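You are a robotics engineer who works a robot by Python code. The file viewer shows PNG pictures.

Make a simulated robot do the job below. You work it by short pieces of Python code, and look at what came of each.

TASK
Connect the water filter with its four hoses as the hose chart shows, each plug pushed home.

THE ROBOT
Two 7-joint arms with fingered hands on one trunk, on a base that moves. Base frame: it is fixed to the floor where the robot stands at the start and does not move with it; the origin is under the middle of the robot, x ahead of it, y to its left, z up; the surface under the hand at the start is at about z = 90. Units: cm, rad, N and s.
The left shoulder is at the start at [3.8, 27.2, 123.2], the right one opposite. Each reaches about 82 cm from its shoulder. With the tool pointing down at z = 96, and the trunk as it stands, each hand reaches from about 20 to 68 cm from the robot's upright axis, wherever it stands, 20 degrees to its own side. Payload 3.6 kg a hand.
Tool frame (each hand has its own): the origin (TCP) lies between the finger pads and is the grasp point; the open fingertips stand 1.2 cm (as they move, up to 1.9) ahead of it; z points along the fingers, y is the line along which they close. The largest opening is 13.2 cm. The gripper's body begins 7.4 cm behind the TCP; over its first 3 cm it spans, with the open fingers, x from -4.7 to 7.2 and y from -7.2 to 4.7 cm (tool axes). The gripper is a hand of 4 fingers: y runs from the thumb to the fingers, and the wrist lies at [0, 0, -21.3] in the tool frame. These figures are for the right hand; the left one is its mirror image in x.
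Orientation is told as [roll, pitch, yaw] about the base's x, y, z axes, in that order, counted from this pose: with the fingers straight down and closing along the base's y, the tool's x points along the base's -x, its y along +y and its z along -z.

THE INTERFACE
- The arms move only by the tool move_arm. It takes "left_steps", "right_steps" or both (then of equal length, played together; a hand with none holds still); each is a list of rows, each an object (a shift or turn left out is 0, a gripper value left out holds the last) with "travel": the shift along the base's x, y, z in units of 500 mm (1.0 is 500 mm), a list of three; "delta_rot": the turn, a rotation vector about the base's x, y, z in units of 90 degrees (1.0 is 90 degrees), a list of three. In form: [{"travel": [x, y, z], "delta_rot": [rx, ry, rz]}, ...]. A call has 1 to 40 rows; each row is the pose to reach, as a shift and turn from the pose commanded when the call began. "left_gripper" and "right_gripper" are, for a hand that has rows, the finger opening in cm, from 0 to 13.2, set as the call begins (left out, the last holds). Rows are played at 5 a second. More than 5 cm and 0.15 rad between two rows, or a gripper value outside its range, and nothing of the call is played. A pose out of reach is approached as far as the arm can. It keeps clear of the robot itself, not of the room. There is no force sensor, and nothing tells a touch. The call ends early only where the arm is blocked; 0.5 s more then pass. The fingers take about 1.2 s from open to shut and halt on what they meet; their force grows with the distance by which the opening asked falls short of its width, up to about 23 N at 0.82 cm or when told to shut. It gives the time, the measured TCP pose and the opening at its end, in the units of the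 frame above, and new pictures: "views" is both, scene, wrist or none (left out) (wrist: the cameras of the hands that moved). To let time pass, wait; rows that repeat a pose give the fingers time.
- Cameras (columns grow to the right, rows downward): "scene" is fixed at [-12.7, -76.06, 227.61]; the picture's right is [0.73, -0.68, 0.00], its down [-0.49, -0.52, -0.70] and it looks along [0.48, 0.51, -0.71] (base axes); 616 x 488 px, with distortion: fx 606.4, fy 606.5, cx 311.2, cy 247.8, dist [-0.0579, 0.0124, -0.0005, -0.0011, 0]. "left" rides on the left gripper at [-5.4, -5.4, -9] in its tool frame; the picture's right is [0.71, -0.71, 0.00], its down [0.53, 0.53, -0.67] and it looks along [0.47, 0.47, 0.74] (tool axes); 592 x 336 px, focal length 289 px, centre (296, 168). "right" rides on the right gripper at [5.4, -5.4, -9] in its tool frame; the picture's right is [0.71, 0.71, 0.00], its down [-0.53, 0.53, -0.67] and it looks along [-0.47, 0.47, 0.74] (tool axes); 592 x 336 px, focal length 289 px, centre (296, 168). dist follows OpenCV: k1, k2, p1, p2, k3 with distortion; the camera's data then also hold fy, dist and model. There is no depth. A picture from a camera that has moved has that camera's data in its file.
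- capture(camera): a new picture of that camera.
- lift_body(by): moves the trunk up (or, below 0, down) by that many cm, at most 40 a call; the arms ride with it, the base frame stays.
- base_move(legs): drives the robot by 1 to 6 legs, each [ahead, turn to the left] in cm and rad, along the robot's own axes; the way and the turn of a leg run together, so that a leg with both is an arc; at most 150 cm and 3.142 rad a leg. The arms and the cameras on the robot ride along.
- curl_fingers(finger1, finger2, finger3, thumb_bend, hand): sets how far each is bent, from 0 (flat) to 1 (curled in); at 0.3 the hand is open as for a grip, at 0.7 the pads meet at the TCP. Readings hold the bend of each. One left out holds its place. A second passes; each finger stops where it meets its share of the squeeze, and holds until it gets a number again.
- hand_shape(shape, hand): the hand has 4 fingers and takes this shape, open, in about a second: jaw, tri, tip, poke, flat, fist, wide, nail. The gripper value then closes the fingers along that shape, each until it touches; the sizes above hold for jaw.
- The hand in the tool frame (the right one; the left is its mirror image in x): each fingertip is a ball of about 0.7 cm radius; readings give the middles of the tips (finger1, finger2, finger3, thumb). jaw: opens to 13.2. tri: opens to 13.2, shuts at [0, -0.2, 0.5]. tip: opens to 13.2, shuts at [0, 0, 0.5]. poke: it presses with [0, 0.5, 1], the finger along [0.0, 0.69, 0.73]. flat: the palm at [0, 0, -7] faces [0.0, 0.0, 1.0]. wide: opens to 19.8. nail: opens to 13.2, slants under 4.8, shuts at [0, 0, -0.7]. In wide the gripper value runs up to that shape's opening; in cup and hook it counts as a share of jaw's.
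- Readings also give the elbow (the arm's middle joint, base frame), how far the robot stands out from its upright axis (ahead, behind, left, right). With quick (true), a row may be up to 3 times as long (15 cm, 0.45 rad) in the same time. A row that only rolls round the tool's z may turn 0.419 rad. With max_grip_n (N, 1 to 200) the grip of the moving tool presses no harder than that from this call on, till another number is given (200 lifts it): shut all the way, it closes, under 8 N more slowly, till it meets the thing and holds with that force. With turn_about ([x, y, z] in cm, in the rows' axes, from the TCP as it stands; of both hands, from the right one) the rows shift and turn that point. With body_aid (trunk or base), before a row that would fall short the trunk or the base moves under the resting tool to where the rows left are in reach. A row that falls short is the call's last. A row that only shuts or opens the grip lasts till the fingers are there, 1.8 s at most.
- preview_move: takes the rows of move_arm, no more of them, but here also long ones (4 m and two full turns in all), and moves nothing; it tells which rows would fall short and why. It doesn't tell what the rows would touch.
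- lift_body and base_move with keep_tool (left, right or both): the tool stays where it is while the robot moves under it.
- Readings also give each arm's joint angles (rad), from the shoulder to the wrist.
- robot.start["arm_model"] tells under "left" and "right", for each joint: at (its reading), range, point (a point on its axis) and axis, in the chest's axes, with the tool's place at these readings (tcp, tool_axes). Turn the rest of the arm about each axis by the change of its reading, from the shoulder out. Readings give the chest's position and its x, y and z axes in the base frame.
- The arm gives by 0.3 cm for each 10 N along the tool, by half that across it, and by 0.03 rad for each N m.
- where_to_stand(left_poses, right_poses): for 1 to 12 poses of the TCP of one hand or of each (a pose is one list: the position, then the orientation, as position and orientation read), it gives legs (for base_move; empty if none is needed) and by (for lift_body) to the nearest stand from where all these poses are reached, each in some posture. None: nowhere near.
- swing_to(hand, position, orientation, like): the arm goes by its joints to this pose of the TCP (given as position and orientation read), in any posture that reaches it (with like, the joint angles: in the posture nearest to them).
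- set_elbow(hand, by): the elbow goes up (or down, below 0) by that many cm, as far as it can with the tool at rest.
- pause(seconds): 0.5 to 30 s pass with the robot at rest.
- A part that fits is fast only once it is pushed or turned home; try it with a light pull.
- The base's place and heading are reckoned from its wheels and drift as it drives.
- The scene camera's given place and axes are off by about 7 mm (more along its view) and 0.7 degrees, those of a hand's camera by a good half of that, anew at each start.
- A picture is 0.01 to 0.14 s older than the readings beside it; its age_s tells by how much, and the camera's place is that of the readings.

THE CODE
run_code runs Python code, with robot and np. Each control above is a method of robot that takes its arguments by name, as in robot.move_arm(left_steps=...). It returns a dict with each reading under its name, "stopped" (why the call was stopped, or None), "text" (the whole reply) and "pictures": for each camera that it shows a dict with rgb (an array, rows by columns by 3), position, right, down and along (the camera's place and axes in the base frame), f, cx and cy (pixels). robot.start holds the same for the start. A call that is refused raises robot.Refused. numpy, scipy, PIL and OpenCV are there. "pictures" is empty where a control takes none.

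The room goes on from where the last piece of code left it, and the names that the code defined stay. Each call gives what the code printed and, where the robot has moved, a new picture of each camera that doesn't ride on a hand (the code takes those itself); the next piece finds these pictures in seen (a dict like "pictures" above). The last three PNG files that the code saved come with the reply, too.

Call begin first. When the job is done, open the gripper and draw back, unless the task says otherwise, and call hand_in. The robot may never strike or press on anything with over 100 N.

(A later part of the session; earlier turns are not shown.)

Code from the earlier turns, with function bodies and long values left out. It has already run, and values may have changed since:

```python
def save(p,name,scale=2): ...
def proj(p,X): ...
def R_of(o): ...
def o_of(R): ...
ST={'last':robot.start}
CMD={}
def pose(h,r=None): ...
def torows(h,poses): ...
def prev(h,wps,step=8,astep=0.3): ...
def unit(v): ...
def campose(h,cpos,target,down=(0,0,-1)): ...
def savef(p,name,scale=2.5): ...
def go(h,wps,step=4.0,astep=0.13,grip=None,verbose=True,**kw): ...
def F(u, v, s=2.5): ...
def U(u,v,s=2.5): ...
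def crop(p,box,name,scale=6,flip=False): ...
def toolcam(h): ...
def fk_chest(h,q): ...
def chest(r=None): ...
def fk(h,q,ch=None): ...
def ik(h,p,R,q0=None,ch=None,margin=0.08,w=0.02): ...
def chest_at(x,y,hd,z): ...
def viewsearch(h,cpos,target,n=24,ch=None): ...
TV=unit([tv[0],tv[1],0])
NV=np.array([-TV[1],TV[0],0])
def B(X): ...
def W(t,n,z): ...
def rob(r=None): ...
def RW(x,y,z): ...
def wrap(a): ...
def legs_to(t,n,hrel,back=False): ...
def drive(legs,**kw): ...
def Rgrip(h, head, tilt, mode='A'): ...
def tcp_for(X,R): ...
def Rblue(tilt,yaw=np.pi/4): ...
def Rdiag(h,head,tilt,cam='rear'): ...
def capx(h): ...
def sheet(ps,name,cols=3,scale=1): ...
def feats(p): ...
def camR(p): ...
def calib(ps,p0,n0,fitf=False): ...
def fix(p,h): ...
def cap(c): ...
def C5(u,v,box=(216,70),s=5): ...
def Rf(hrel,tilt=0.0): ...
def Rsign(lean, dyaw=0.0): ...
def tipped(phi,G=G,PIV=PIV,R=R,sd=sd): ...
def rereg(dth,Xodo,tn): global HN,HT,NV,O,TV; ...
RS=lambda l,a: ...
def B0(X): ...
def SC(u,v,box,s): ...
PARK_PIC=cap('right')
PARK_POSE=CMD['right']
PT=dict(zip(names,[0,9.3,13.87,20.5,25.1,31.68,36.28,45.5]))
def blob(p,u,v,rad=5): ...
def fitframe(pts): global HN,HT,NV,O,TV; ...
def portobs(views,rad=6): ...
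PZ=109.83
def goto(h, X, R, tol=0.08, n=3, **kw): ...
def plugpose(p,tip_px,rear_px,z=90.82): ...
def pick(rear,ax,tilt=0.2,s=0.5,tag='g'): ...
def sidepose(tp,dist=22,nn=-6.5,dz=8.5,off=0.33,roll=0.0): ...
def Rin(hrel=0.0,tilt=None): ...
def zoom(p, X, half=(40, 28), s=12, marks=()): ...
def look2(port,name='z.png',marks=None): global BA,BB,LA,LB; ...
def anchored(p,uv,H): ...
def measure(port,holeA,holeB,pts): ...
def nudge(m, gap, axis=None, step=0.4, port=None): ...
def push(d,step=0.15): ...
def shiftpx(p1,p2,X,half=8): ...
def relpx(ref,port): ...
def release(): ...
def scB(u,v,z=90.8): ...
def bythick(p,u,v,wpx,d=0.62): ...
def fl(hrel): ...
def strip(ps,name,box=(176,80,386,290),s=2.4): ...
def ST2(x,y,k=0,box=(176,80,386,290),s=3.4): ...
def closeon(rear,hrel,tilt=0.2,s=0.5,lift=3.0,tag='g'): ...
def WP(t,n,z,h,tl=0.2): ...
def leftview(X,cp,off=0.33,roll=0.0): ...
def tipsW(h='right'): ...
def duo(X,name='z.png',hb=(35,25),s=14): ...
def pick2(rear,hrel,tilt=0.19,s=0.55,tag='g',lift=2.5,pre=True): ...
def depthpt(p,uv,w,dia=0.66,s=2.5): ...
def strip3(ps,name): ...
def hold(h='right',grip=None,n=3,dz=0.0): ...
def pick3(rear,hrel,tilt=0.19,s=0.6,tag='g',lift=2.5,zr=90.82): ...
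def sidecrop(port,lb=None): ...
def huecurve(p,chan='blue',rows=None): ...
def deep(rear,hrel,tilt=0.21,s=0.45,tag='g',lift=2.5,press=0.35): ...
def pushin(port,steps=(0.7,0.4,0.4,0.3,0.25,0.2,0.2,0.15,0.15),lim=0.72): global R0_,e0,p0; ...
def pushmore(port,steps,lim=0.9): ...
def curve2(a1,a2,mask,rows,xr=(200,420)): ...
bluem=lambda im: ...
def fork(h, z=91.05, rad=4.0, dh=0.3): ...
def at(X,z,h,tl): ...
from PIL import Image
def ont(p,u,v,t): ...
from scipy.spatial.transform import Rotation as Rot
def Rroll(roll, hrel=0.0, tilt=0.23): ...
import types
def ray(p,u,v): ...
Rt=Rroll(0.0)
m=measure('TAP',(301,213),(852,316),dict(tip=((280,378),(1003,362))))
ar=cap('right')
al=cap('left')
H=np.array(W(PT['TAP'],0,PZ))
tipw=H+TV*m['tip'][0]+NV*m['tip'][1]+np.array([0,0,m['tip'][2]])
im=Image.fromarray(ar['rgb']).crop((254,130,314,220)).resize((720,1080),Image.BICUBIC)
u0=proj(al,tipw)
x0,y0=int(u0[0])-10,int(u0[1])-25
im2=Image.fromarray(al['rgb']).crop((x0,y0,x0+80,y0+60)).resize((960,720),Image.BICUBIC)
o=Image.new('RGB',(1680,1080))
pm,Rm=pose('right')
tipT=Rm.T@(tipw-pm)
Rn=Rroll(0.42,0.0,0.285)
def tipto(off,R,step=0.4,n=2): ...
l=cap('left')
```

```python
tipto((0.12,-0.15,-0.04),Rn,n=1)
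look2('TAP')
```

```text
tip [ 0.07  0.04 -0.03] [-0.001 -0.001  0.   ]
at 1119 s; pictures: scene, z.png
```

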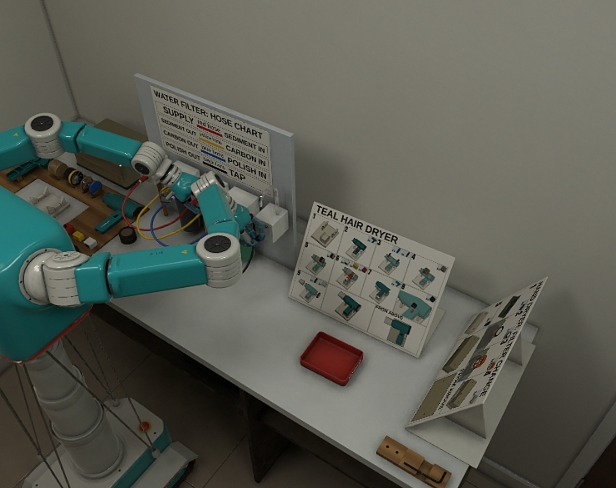

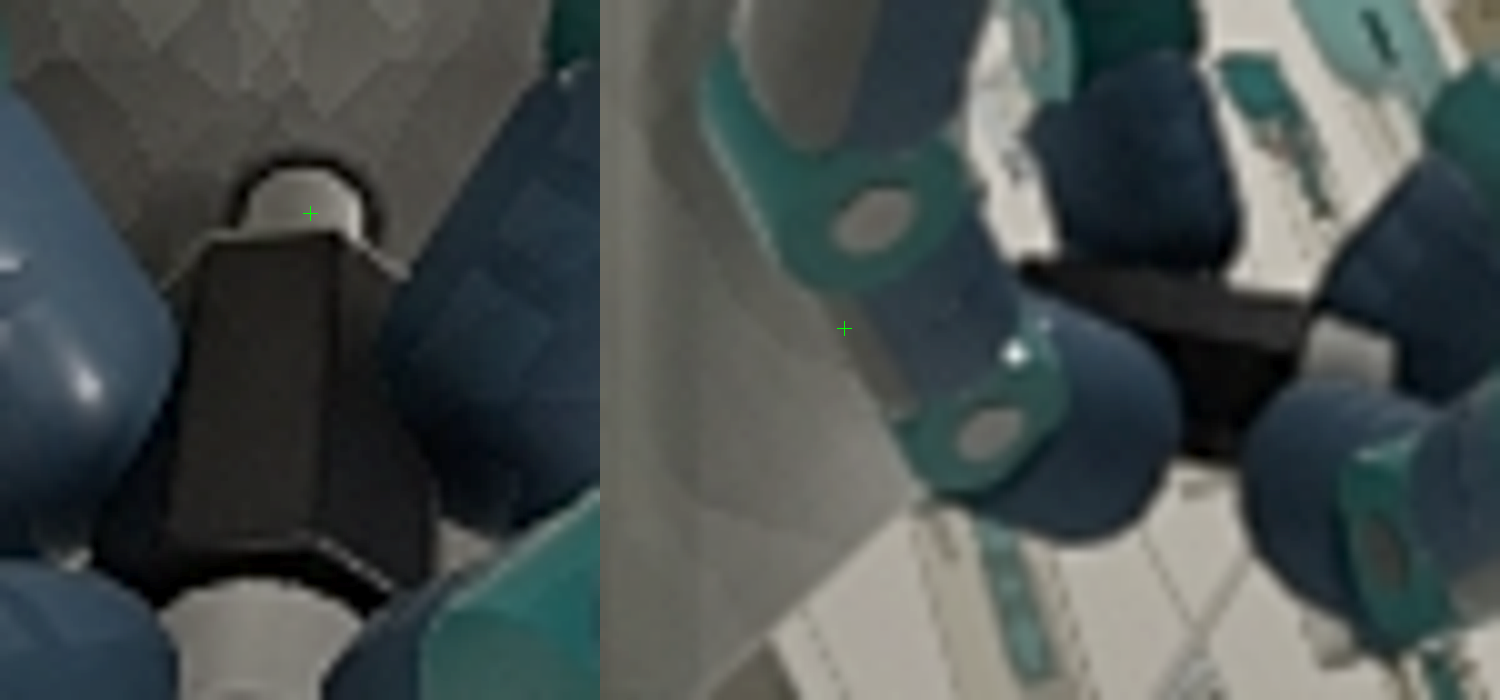

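```python
pushin('TAP',steps=(0.5,0.4,0.3,0.3,0.25,0.2,0.2,0.15,0.15),lim=0.72)
a=cap('right'); savef(a,'r.png')
```

```text
cmd 0.5 real 0.3 lag [-0.   -0.2   0.05] [-0.001  0.001 -0.002]
cmd 0.9 real 0.57 lag [ 0.   -0.33  0.02] [-0.002 -0.    -0.002]
cmd 1.2 real 0.91 lag [ 0.04 -0.29 -0.02] [-0.002 -0.    -0.002]
cmd 1.5 real 1.02 lag [ 0.11 -0.48  0.06] [-0.002  0.005 -0.001]
cmd 1.75 real 1.17 lag [-0.03 -0.58  0.  ] [-0.003  0.007 -0.001]
cmd 1.95 real 1.2 lag [-0.02 -0.75  0.01] [-0.003  0.007 -0.001]
at 1123 s; pictures: scene, z1.png, r.png
```

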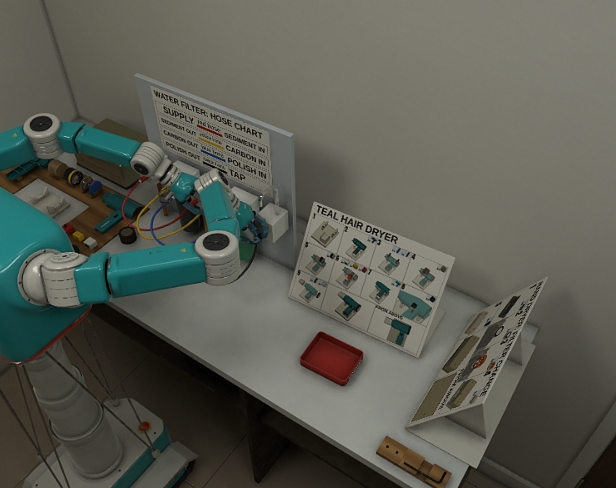

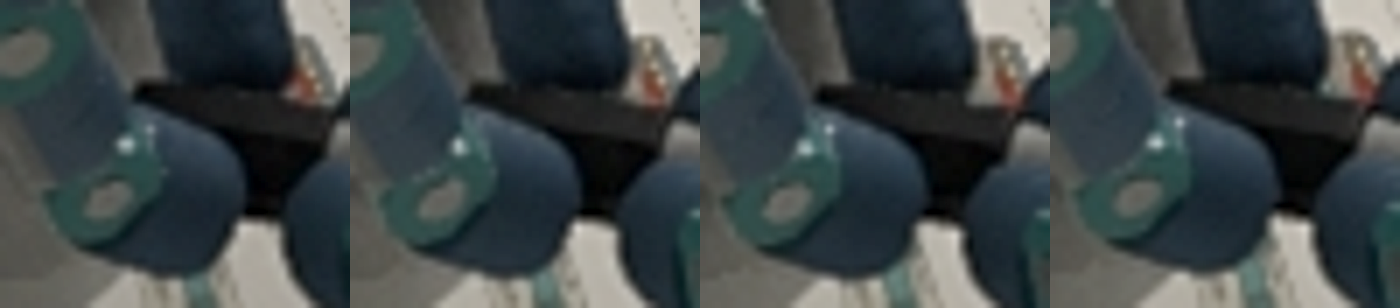

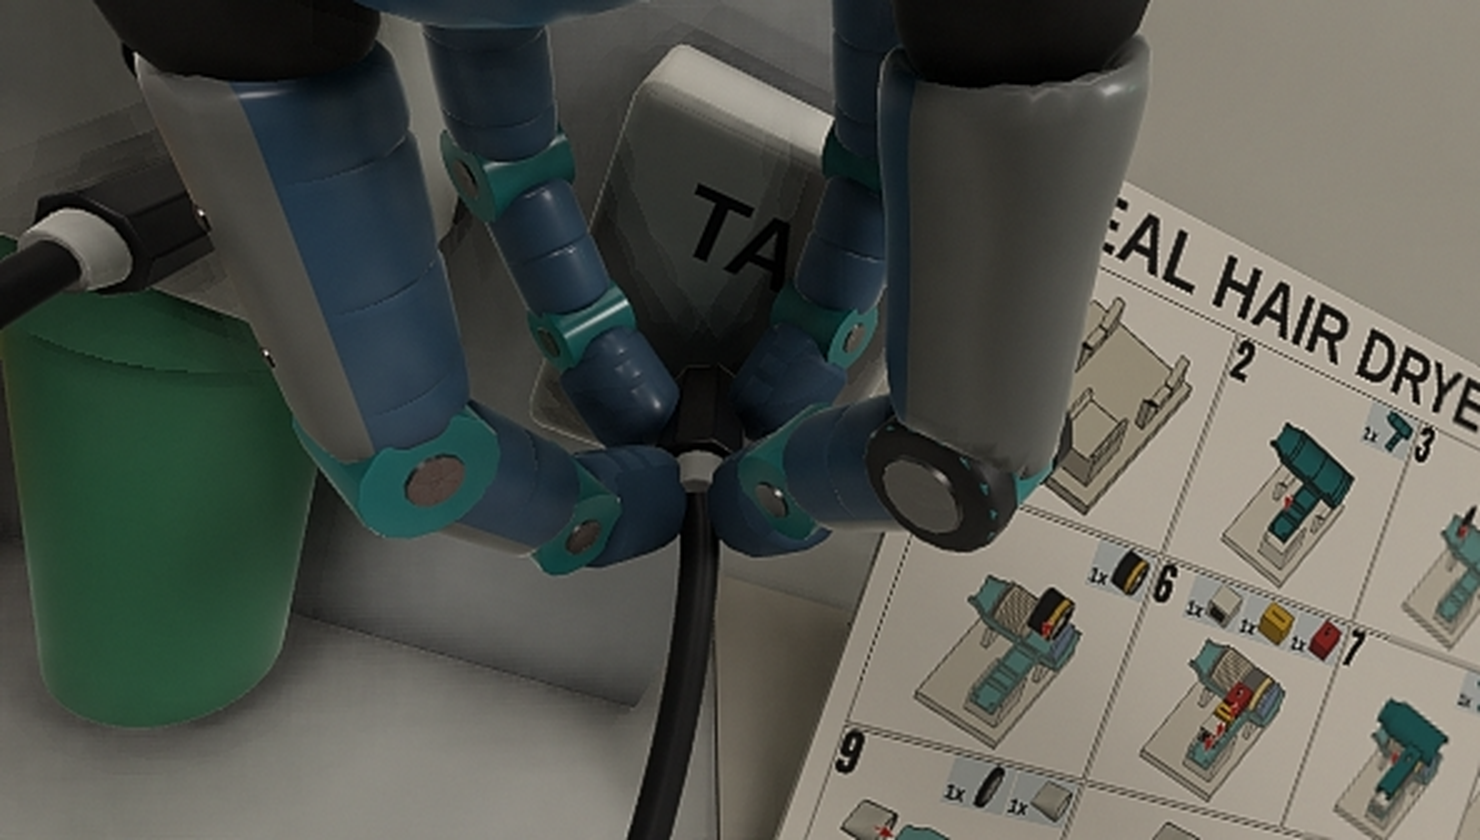

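```python
pushmore('TAP',(0.12,0.12,0.12,0.12),lim=0.9)
a=cap('right'); savef(a,'r.png')
```

```text
cmd 2.07 real 1.2 lag [-0.03 -0.87  0.01] [-0.002  0.006 -0.003]
cmd 2.19 real 1.21 lag [-0.03 -0.98  0.01] [-0.003  0.004 -0.005]
at 1124 s; pictures: scene, z1.png, r.png
```

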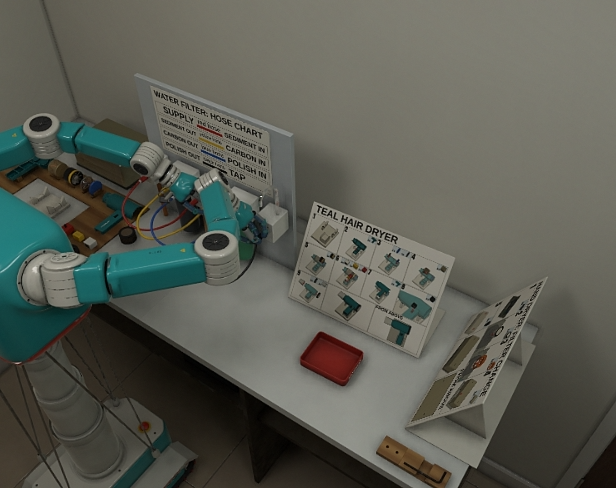

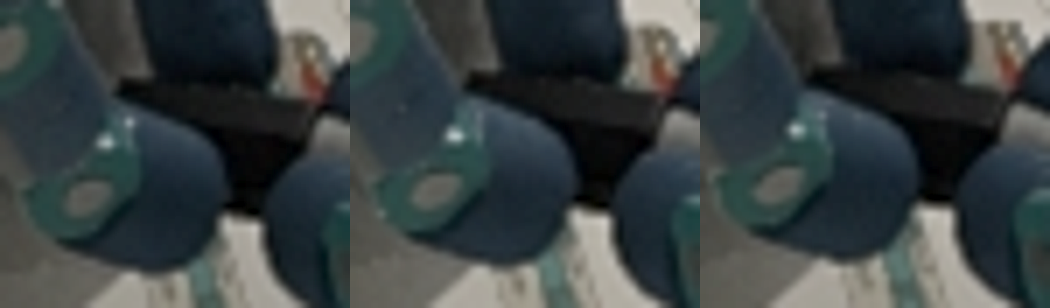

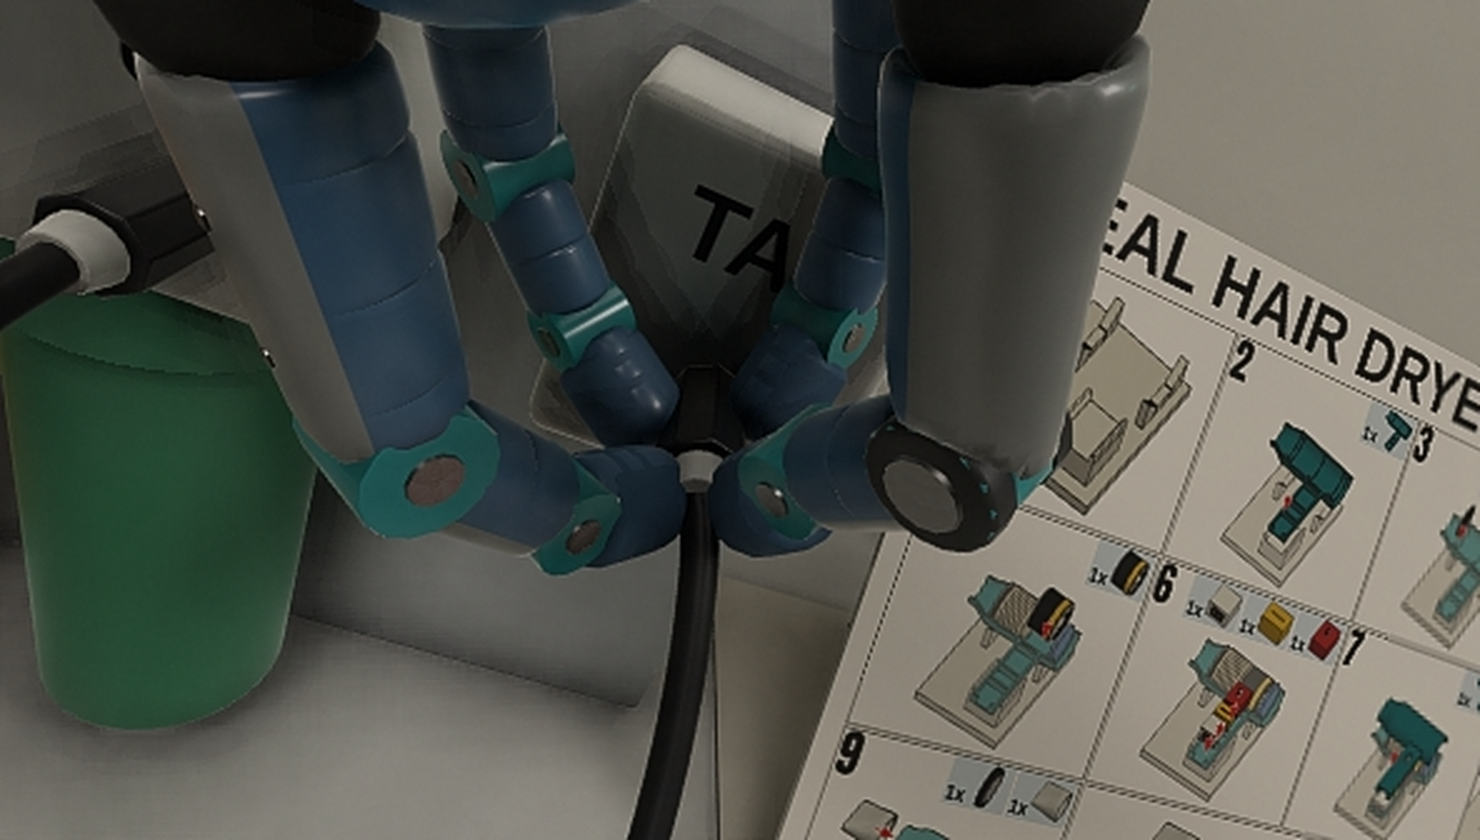

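```python
pushmore('TAP',(-0.5,-0.45),lim=2)
print(tipsW().round(2))
hold(grip=2.9,n=4)
look2('TAP')
print(tipsW().round(2), tipsW().mean(0).round(2))
```

```text
cmd 1.69 real 1.21 lag [-0.03 -0.48 -0.01] [-0.001  0.    -0.003]
cmd 1.24 real 1.2 lag [-0.03 -0.04  0.02] [0.    0.    0.001]
[[ 44.8   -3.25 109.66]
 [ 44.31  -1.5  109.85]
 [ 46.37  -1.42 110.84]
 [ 46.28  -3.29 110.33]]
[[ 44.33  -4.3  109.01]
 [ 44.11  -1.27 109.65]
 [ 46.72  -1.33 111.07]
 [ 47.04  -4.21 110.22]] [ 45.55  -2.78 109.99]
at 1128 s; pictures: scene, z1.png, z.png
```

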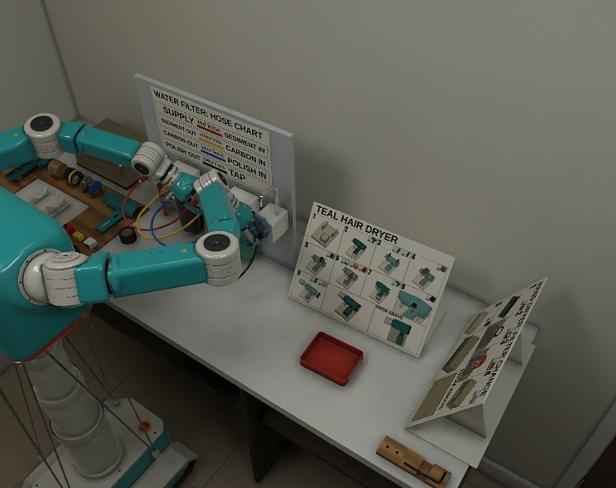

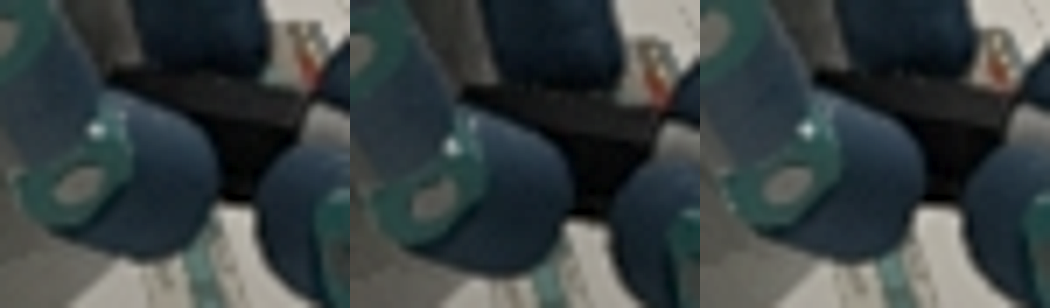

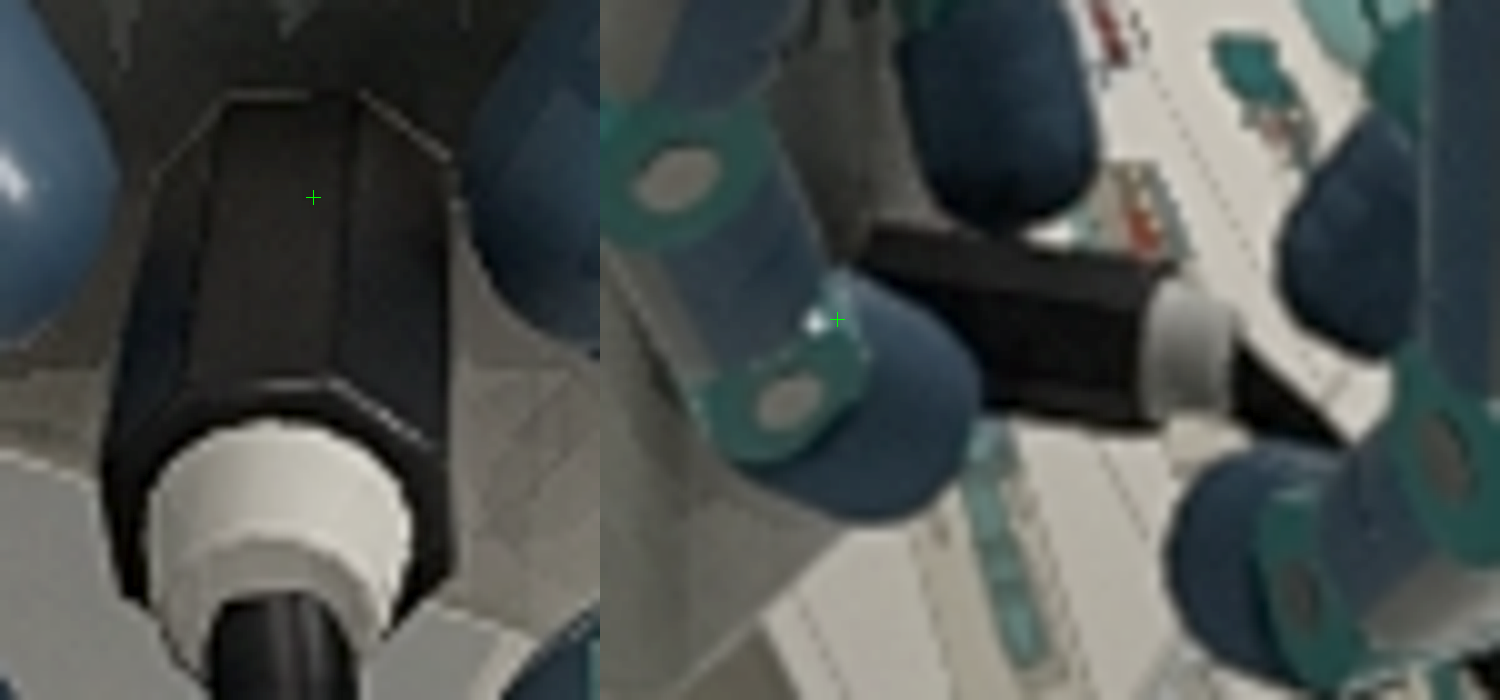

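```python
Rn=Rroll(0.42,0.0,0.3)
pm,Rm=pose('right'); pc,Rc=CMD['right']
go('right',[(pc-NV*1.2,Rn)],step=0.4,verbose=False)
goto('right',W(PT['TAP']-0.02,-3.75,PZ+0.13),Rn)
print(tipsW().round(2))
a1=cap('right')
hold(grip=0,n=6)
print(tipsW().round(2)); a2=cap('right')
strip3([a1,a2,a2],'g.png')
look2('TAP')
```

```text
right tips at [ 45.53   -3.95  109.844] err [-0.197 -0.039 -0.116] ang [-0.002 -0.001  0.004] open 2.91 q [ 1.21  1.11 -1.23  1.79  1.03 -1.6   0.09] t 1131.5
[[ 44.34  -5.47 108.79]
 [ 44.05  -2.54 109.56]
 [ 46.75  -2.46 110.95]
 [ 47.04  -5.37 110.  ]]
[[ 45.34  -4.11 109.35]
 [ 44.27  -3.   109.72]
 [ 46.42  -2.85 110.63]
 [ 45.54  -4.08 109.82]]
at 1135 s; pictures: scene, g.png, z.png
```

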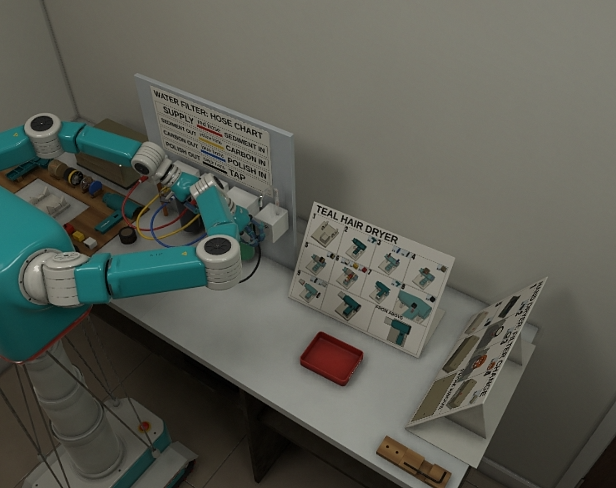

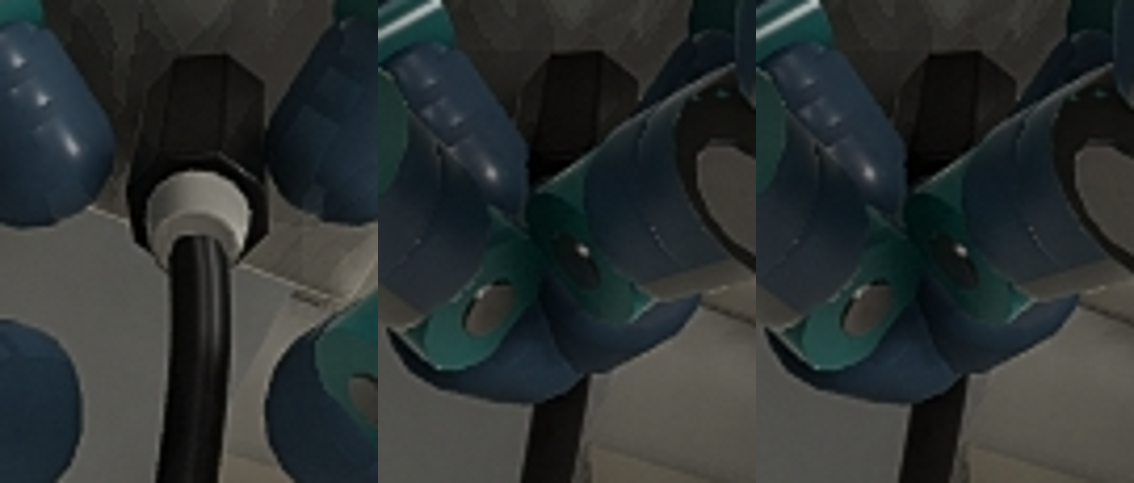

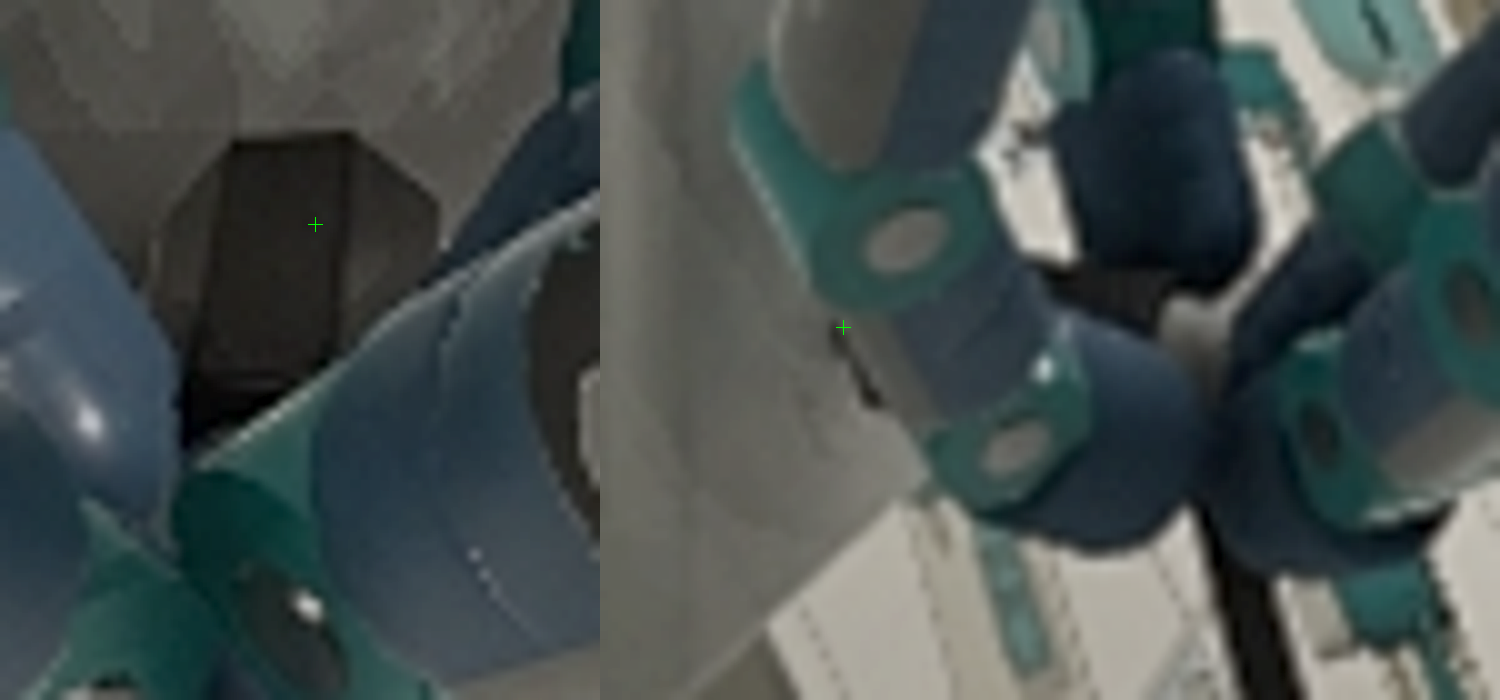

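```python
pushin('TAP',steps=(0.3,0.25,0.2,0.2,0.15,0.15,0.15),lim=0.7)
look2('TAP')
```

```text
cmd 0.3 real 0.01 lag [ 0.02 -0.29 -0.02] [-0.006  0.006  0.   ]
cmd 0.55 real 0.05 lag [ 0.02 -0.5  -0.02] [-0.004  0.008 -0.003]
cmd 0.75 real 0.49 lag [ 0.05 -0.26  0.13] [-0.005  0.004  0.   ]
cmd 0.95 real 0.38 lag [ 0.16 -0.57  0.06] [-0.004  0.003 -0.   ]
cmd 1.1 real 0.39 lag [ 0.17 -0.71  0.07] [-0.005  0.007 -0.002]
at 1138 s; pictures: scene, z1.png, z.png
```

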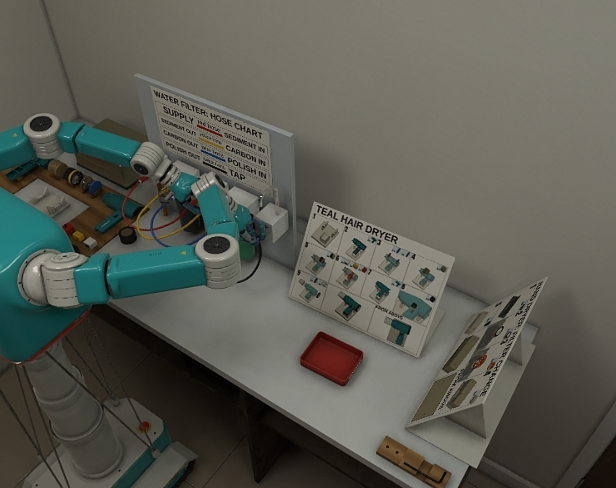

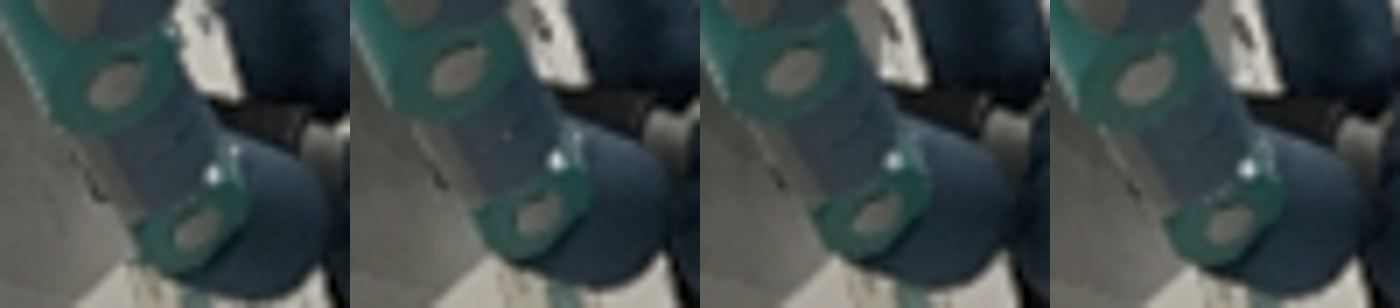

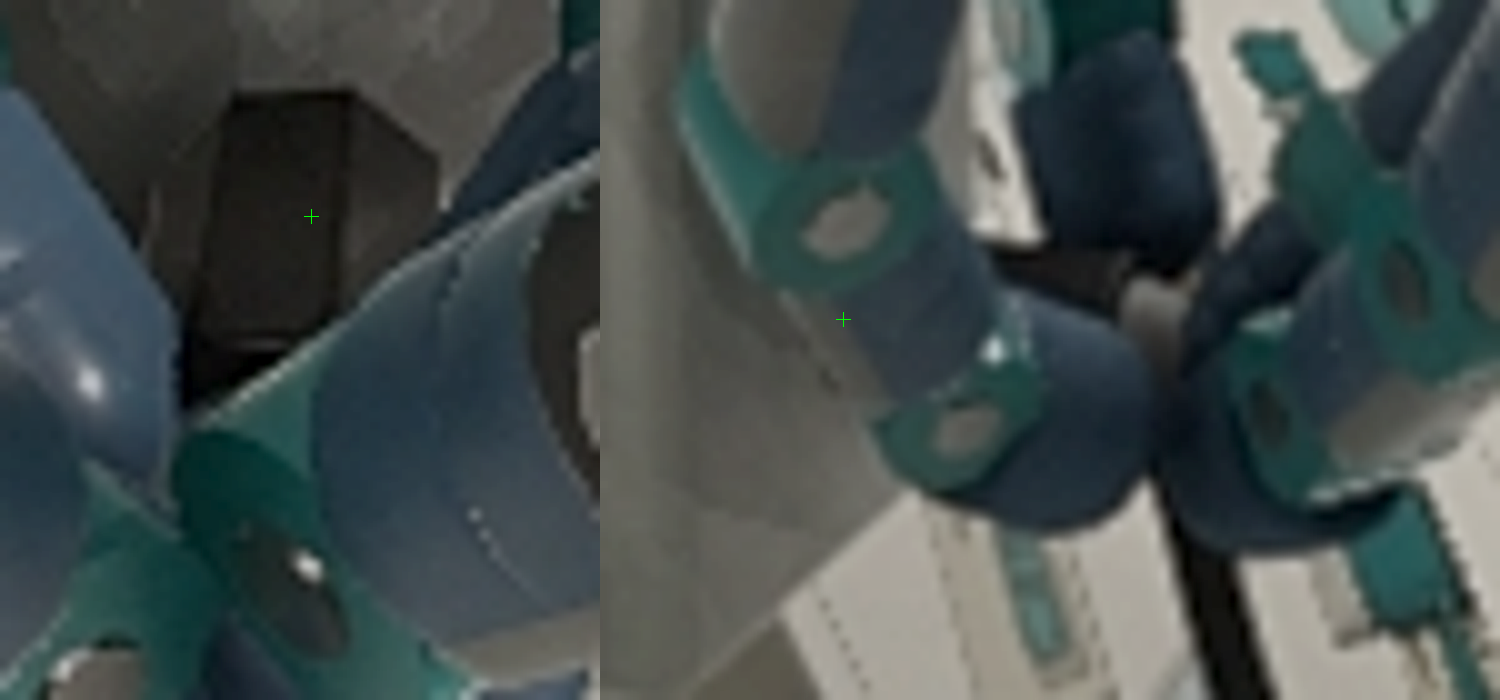

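```python
pushmore('TAP',(-0.7,-0.3),lim=2)
pc,Rc=CMD['right']
go('right',[(pc+NV*0.25,Rc)],step=0.3,verbose=False)
hold(grip=2.9,n=4)
pc,Rc=CMD['right']
up=-Rc[:,2]
go('right',[(pc-NV*1.0+up*0.5,Rc),(pc-NV*2.0+up*2.5,Rc),(pc-NV*4+up*4.5,Rc)],step=0.6,verbose=True)
look2('TAP')
```

```text
cmd 0.4 real 0.36 lag [ 0.18 -0.04  0.06] [-0.003  0.     0.003]
cmd 0.1 real 0.25 lag [0.1  0.15 0.1 ] [-0.002 -0.001  0.001]
right at [ 46.29  21.84 114.24] err [ 0.327 -0.151 -0.112] [-0.001 -0.001  0.007] open 2.95 q [ 1.239  1.192 -1.166  2.026  1.115 -1.733  0.201] t 1146.0
at 1147 s; pictures: scene, z1.png, z.png
```

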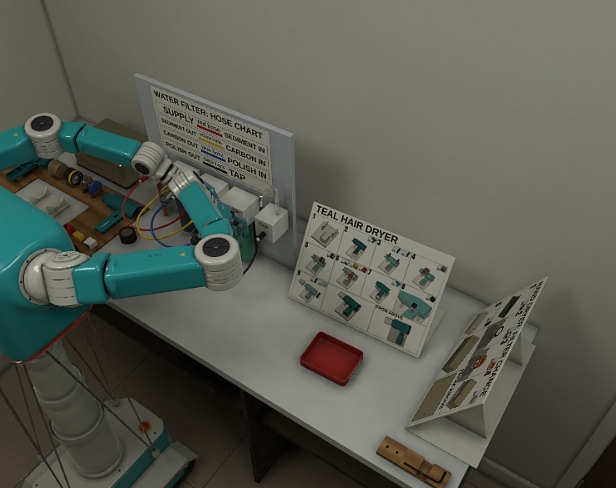

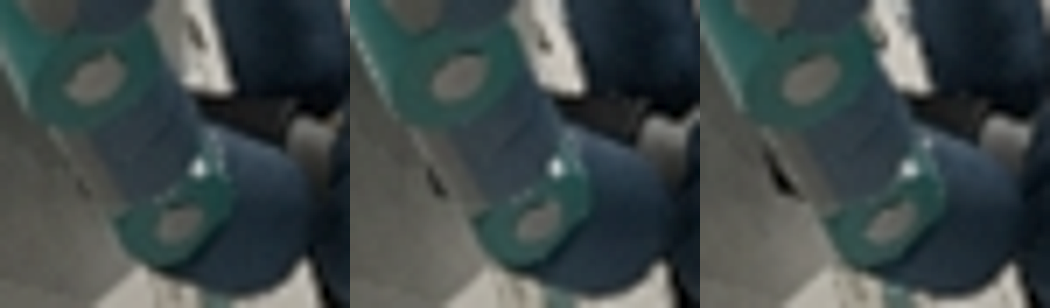

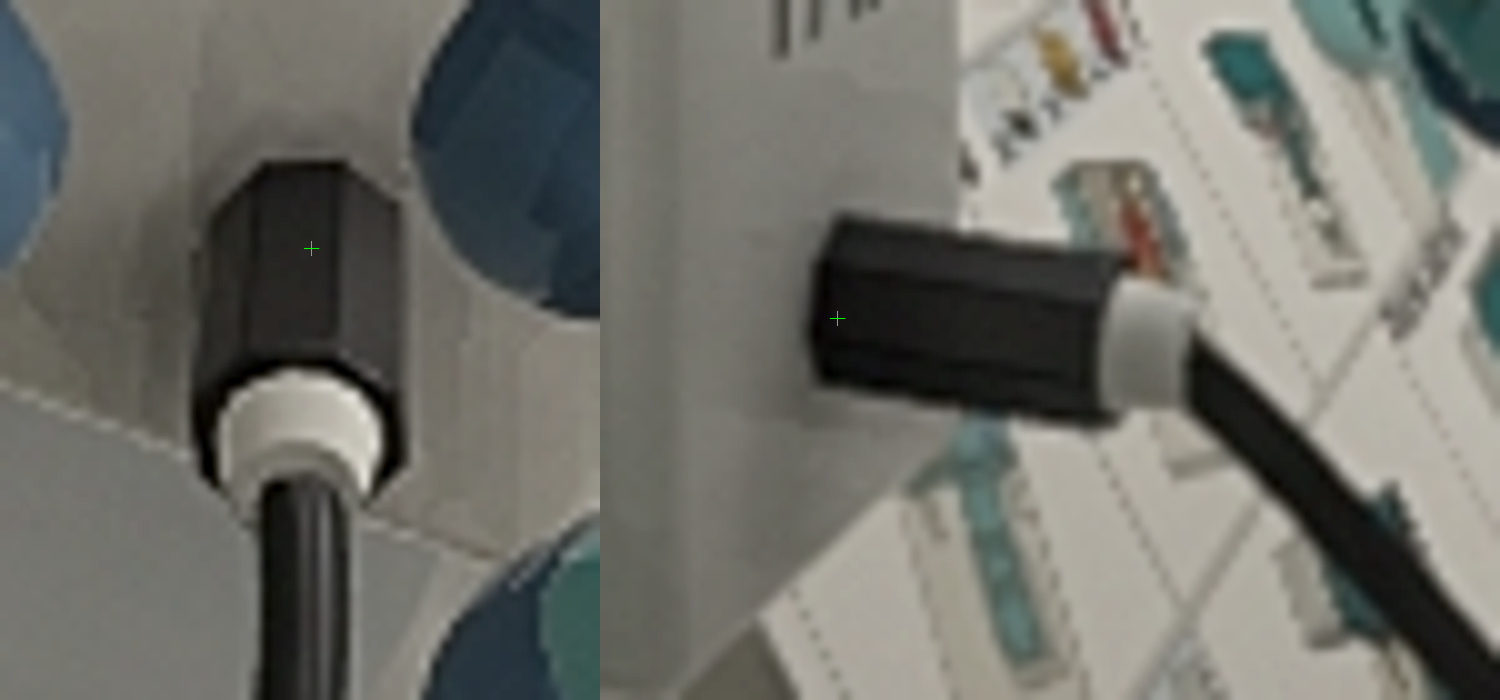

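```python
out=[]
for k,v in list(globals().items()):
    if k.startswith('_') or isinstance(v,(types.FunctionType,types.ModuleType,type)): continue
    if isinstance(v,dict): out.append(f"{k}:dict{list(v.keys())[:3]}")
    elif isinstance(v,np.ndarray) and v.size<=9: out.append(f"{k}={np.round(v,3).tolist()}")
    elif isinstance(v,(int,float)): out.append(f"{k}={round(v,3)}")
    else: out.append(k)
print('; '.join(out))
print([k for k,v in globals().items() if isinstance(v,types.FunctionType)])
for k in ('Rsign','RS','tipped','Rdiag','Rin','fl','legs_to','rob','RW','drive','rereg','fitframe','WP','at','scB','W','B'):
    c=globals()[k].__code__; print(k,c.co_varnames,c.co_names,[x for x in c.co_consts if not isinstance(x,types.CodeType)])
```

```text
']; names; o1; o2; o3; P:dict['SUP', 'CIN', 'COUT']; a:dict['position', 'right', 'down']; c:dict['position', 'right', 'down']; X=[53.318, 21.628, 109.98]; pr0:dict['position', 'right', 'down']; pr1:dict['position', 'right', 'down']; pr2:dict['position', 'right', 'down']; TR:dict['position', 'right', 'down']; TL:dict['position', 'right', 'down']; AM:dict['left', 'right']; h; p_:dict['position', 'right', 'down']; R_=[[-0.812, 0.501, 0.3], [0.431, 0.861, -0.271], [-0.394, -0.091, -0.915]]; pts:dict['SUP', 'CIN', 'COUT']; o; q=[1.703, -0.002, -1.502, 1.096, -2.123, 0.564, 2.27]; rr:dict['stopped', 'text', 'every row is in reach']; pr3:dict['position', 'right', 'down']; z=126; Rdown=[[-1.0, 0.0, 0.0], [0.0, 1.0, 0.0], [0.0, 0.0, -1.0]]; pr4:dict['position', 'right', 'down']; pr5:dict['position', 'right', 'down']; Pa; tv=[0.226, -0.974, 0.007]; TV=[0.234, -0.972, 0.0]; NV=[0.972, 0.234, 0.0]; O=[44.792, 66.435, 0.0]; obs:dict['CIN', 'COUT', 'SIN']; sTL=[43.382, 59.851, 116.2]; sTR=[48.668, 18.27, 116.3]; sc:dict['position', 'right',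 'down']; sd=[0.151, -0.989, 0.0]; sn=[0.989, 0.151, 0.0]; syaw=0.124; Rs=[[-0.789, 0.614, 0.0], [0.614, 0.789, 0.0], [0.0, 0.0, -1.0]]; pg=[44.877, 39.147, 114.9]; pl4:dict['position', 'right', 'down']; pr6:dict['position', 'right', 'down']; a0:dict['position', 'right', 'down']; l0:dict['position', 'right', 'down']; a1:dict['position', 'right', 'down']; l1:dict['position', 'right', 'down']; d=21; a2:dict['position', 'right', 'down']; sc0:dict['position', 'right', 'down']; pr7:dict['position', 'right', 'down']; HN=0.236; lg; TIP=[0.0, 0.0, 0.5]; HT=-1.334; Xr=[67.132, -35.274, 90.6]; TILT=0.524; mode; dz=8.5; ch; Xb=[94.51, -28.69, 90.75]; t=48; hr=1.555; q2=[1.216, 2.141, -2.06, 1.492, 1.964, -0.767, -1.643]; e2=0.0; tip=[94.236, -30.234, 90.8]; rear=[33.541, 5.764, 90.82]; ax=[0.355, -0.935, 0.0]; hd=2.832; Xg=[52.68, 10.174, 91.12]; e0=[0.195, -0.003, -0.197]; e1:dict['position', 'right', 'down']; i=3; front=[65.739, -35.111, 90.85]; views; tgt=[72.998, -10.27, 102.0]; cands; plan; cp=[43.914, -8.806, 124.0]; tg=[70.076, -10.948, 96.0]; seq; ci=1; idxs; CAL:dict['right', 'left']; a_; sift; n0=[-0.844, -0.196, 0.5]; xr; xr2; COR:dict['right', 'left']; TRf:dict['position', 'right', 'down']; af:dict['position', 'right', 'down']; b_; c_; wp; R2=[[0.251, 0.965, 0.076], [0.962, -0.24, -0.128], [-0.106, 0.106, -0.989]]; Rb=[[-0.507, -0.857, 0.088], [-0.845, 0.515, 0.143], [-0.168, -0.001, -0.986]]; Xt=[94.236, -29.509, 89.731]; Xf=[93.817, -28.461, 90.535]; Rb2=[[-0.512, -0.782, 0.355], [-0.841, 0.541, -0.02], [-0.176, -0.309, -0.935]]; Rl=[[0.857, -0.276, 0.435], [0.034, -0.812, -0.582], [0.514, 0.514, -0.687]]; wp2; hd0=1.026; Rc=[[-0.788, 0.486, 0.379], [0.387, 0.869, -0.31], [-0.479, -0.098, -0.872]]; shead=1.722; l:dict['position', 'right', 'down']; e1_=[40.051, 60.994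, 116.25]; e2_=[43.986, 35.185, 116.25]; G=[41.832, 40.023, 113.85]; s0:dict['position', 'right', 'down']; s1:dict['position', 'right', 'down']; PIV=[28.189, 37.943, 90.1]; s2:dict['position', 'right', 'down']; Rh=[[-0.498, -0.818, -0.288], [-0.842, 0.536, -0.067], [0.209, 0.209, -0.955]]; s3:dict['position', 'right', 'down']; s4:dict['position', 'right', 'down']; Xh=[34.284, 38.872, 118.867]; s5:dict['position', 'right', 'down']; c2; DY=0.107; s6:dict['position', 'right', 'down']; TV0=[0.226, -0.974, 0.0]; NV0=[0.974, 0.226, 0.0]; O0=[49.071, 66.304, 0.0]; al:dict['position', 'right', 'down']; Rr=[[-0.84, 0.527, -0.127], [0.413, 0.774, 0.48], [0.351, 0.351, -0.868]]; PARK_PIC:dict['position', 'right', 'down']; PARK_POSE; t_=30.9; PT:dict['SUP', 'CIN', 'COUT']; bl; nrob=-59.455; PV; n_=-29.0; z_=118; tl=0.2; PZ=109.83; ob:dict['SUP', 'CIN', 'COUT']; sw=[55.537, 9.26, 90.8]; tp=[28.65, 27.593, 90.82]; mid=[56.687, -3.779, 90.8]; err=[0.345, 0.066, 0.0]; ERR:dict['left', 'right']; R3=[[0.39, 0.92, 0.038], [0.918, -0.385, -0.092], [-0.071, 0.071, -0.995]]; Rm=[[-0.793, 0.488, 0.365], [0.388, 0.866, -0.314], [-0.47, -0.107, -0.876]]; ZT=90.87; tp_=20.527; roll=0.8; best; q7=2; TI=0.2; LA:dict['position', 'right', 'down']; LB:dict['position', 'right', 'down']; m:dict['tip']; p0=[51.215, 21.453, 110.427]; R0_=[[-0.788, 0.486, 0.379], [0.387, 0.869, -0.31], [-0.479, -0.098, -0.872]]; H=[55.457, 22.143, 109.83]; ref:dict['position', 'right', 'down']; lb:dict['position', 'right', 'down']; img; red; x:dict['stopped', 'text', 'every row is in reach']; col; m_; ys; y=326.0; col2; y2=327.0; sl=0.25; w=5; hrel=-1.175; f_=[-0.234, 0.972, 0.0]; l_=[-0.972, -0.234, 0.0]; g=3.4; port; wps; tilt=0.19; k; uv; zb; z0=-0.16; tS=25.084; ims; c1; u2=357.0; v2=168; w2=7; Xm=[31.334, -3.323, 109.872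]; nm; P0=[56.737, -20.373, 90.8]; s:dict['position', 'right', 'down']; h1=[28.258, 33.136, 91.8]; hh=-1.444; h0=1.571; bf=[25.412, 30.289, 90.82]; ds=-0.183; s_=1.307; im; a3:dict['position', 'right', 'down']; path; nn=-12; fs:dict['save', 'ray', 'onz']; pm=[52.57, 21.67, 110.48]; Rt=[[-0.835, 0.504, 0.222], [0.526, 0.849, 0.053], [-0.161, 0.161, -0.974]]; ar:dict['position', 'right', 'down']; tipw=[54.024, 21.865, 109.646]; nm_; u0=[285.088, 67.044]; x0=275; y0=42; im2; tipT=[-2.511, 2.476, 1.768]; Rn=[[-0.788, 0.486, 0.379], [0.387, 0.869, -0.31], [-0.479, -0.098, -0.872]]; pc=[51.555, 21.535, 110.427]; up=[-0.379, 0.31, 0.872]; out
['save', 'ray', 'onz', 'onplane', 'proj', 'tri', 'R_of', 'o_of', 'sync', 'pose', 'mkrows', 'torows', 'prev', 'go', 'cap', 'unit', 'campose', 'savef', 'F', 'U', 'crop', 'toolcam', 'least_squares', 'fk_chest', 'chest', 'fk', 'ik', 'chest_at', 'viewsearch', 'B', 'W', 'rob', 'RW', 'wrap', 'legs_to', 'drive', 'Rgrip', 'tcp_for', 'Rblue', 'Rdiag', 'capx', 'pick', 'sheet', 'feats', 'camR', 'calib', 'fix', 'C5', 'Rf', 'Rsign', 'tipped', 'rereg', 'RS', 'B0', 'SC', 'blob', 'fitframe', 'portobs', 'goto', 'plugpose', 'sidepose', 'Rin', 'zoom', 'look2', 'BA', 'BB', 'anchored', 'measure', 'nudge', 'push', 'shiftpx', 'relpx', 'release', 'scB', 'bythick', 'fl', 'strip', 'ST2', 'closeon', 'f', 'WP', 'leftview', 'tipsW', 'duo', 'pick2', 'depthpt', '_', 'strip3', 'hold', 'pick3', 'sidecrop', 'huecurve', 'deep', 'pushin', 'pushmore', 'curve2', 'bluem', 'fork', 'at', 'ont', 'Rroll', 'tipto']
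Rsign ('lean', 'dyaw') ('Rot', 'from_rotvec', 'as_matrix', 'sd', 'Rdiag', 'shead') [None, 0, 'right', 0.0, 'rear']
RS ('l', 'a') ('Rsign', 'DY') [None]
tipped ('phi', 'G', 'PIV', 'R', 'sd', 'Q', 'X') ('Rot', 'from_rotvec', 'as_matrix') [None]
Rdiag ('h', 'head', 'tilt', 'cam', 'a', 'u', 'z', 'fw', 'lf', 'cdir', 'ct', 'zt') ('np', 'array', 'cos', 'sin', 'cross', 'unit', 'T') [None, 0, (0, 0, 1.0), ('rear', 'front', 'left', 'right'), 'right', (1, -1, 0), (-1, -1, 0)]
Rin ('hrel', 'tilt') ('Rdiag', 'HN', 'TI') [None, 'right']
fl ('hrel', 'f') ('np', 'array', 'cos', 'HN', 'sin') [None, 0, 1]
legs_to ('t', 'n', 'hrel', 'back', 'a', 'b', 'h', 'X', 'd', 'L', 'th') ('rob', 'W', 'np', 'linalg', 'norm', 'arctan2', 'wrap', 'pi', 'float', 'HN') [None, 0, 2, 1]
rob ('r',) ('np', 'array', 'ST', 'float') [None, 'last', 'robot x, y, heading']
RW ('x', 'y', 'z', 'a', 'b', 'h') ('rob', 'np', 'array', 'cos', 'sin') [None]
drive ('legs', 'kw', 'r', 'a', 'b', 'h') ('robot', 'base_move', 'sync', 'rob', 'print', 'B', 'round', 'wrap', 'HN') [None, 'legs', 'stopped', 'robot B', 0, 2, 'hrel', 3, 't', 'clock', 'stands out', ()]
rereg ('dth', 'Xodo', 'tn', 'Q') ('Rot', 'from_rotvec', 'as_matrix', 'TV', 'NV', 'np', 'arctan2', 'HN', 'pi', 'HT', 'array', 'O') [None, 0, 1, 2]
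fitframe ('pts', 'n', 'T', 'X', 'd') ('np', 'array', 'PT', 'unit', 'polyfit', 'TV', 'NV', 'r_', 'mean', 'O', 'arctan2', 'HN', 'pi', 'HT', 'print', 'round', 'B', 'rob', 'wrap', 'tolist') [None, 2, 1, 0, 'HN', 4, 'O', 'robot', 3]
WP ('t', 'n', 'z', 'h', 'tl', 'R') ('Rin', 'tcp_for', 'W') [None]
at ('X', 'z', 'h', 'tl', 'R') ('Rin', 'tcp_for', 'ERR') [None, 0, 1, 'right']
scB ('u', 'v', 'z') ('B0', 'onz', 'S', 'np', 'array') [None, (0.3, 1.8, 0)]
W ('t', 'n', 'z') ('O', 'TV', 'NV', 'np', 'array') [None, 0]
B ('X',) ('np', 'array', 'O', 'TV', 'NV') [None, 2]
at 1147 s; pictures: none, as the robot has not moved
```

```python
print(PARK_POSE)
savef(PARK_PIC,'park.png') if PARK_PIC['rgb'].shape[0]==336 else save(PARK_PIC,'park.png')
pl_,Rl_=CMD['left']
lp=[(W(20,-9,121),Rl_),(W(-8,-13,124),Rl_)]
prev('left',lp)
prev('right',[WP(41,-11,118,0,0.1),WP(34,-7,120,0,0.0)])
r=ST['last']; print({k:r[k] for k in r if 'elbow' in k or 'joint angles' in k})
```

```text
(array([ 76.573, -47.623, 120.255]), array([[-0.84 ,  0.527, -0.127],
       [ 0.413,  0.774,  0.48 ],
       [ 0.351,  0.351, -0.868]]))
every row is in reach
left fingertips at the last pose, as now bent (base frame): [[30.2, 71.0, 123.0], [30.7, 70.2, 124.0], [31.8, 71.1, 123.9], [31.3, 71.7, 123.0]]
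every row is in reach
right fingertips at the last pose, as now bent (base frame): [[44.4, 32.8, 119.9], [47.3, 33.5, 119.9], [48.0, 30.6, 119.9], [45.1, 29.9, 119.9]]
{'left_joint angles': [1.698, 0.052, -1.403, 1.037, 1.494, -0.635, -0.527], 'left_elbow': [20.92, 69.23, 135.26], 'right_joint angles': [1.239, 1.192, -1.166, 2.025, 1.115, -1.733, 0.201], 'right_elbow': [27.78, 1.21, 134.58]}
at 1147 s; pictures: scene, park.png
```

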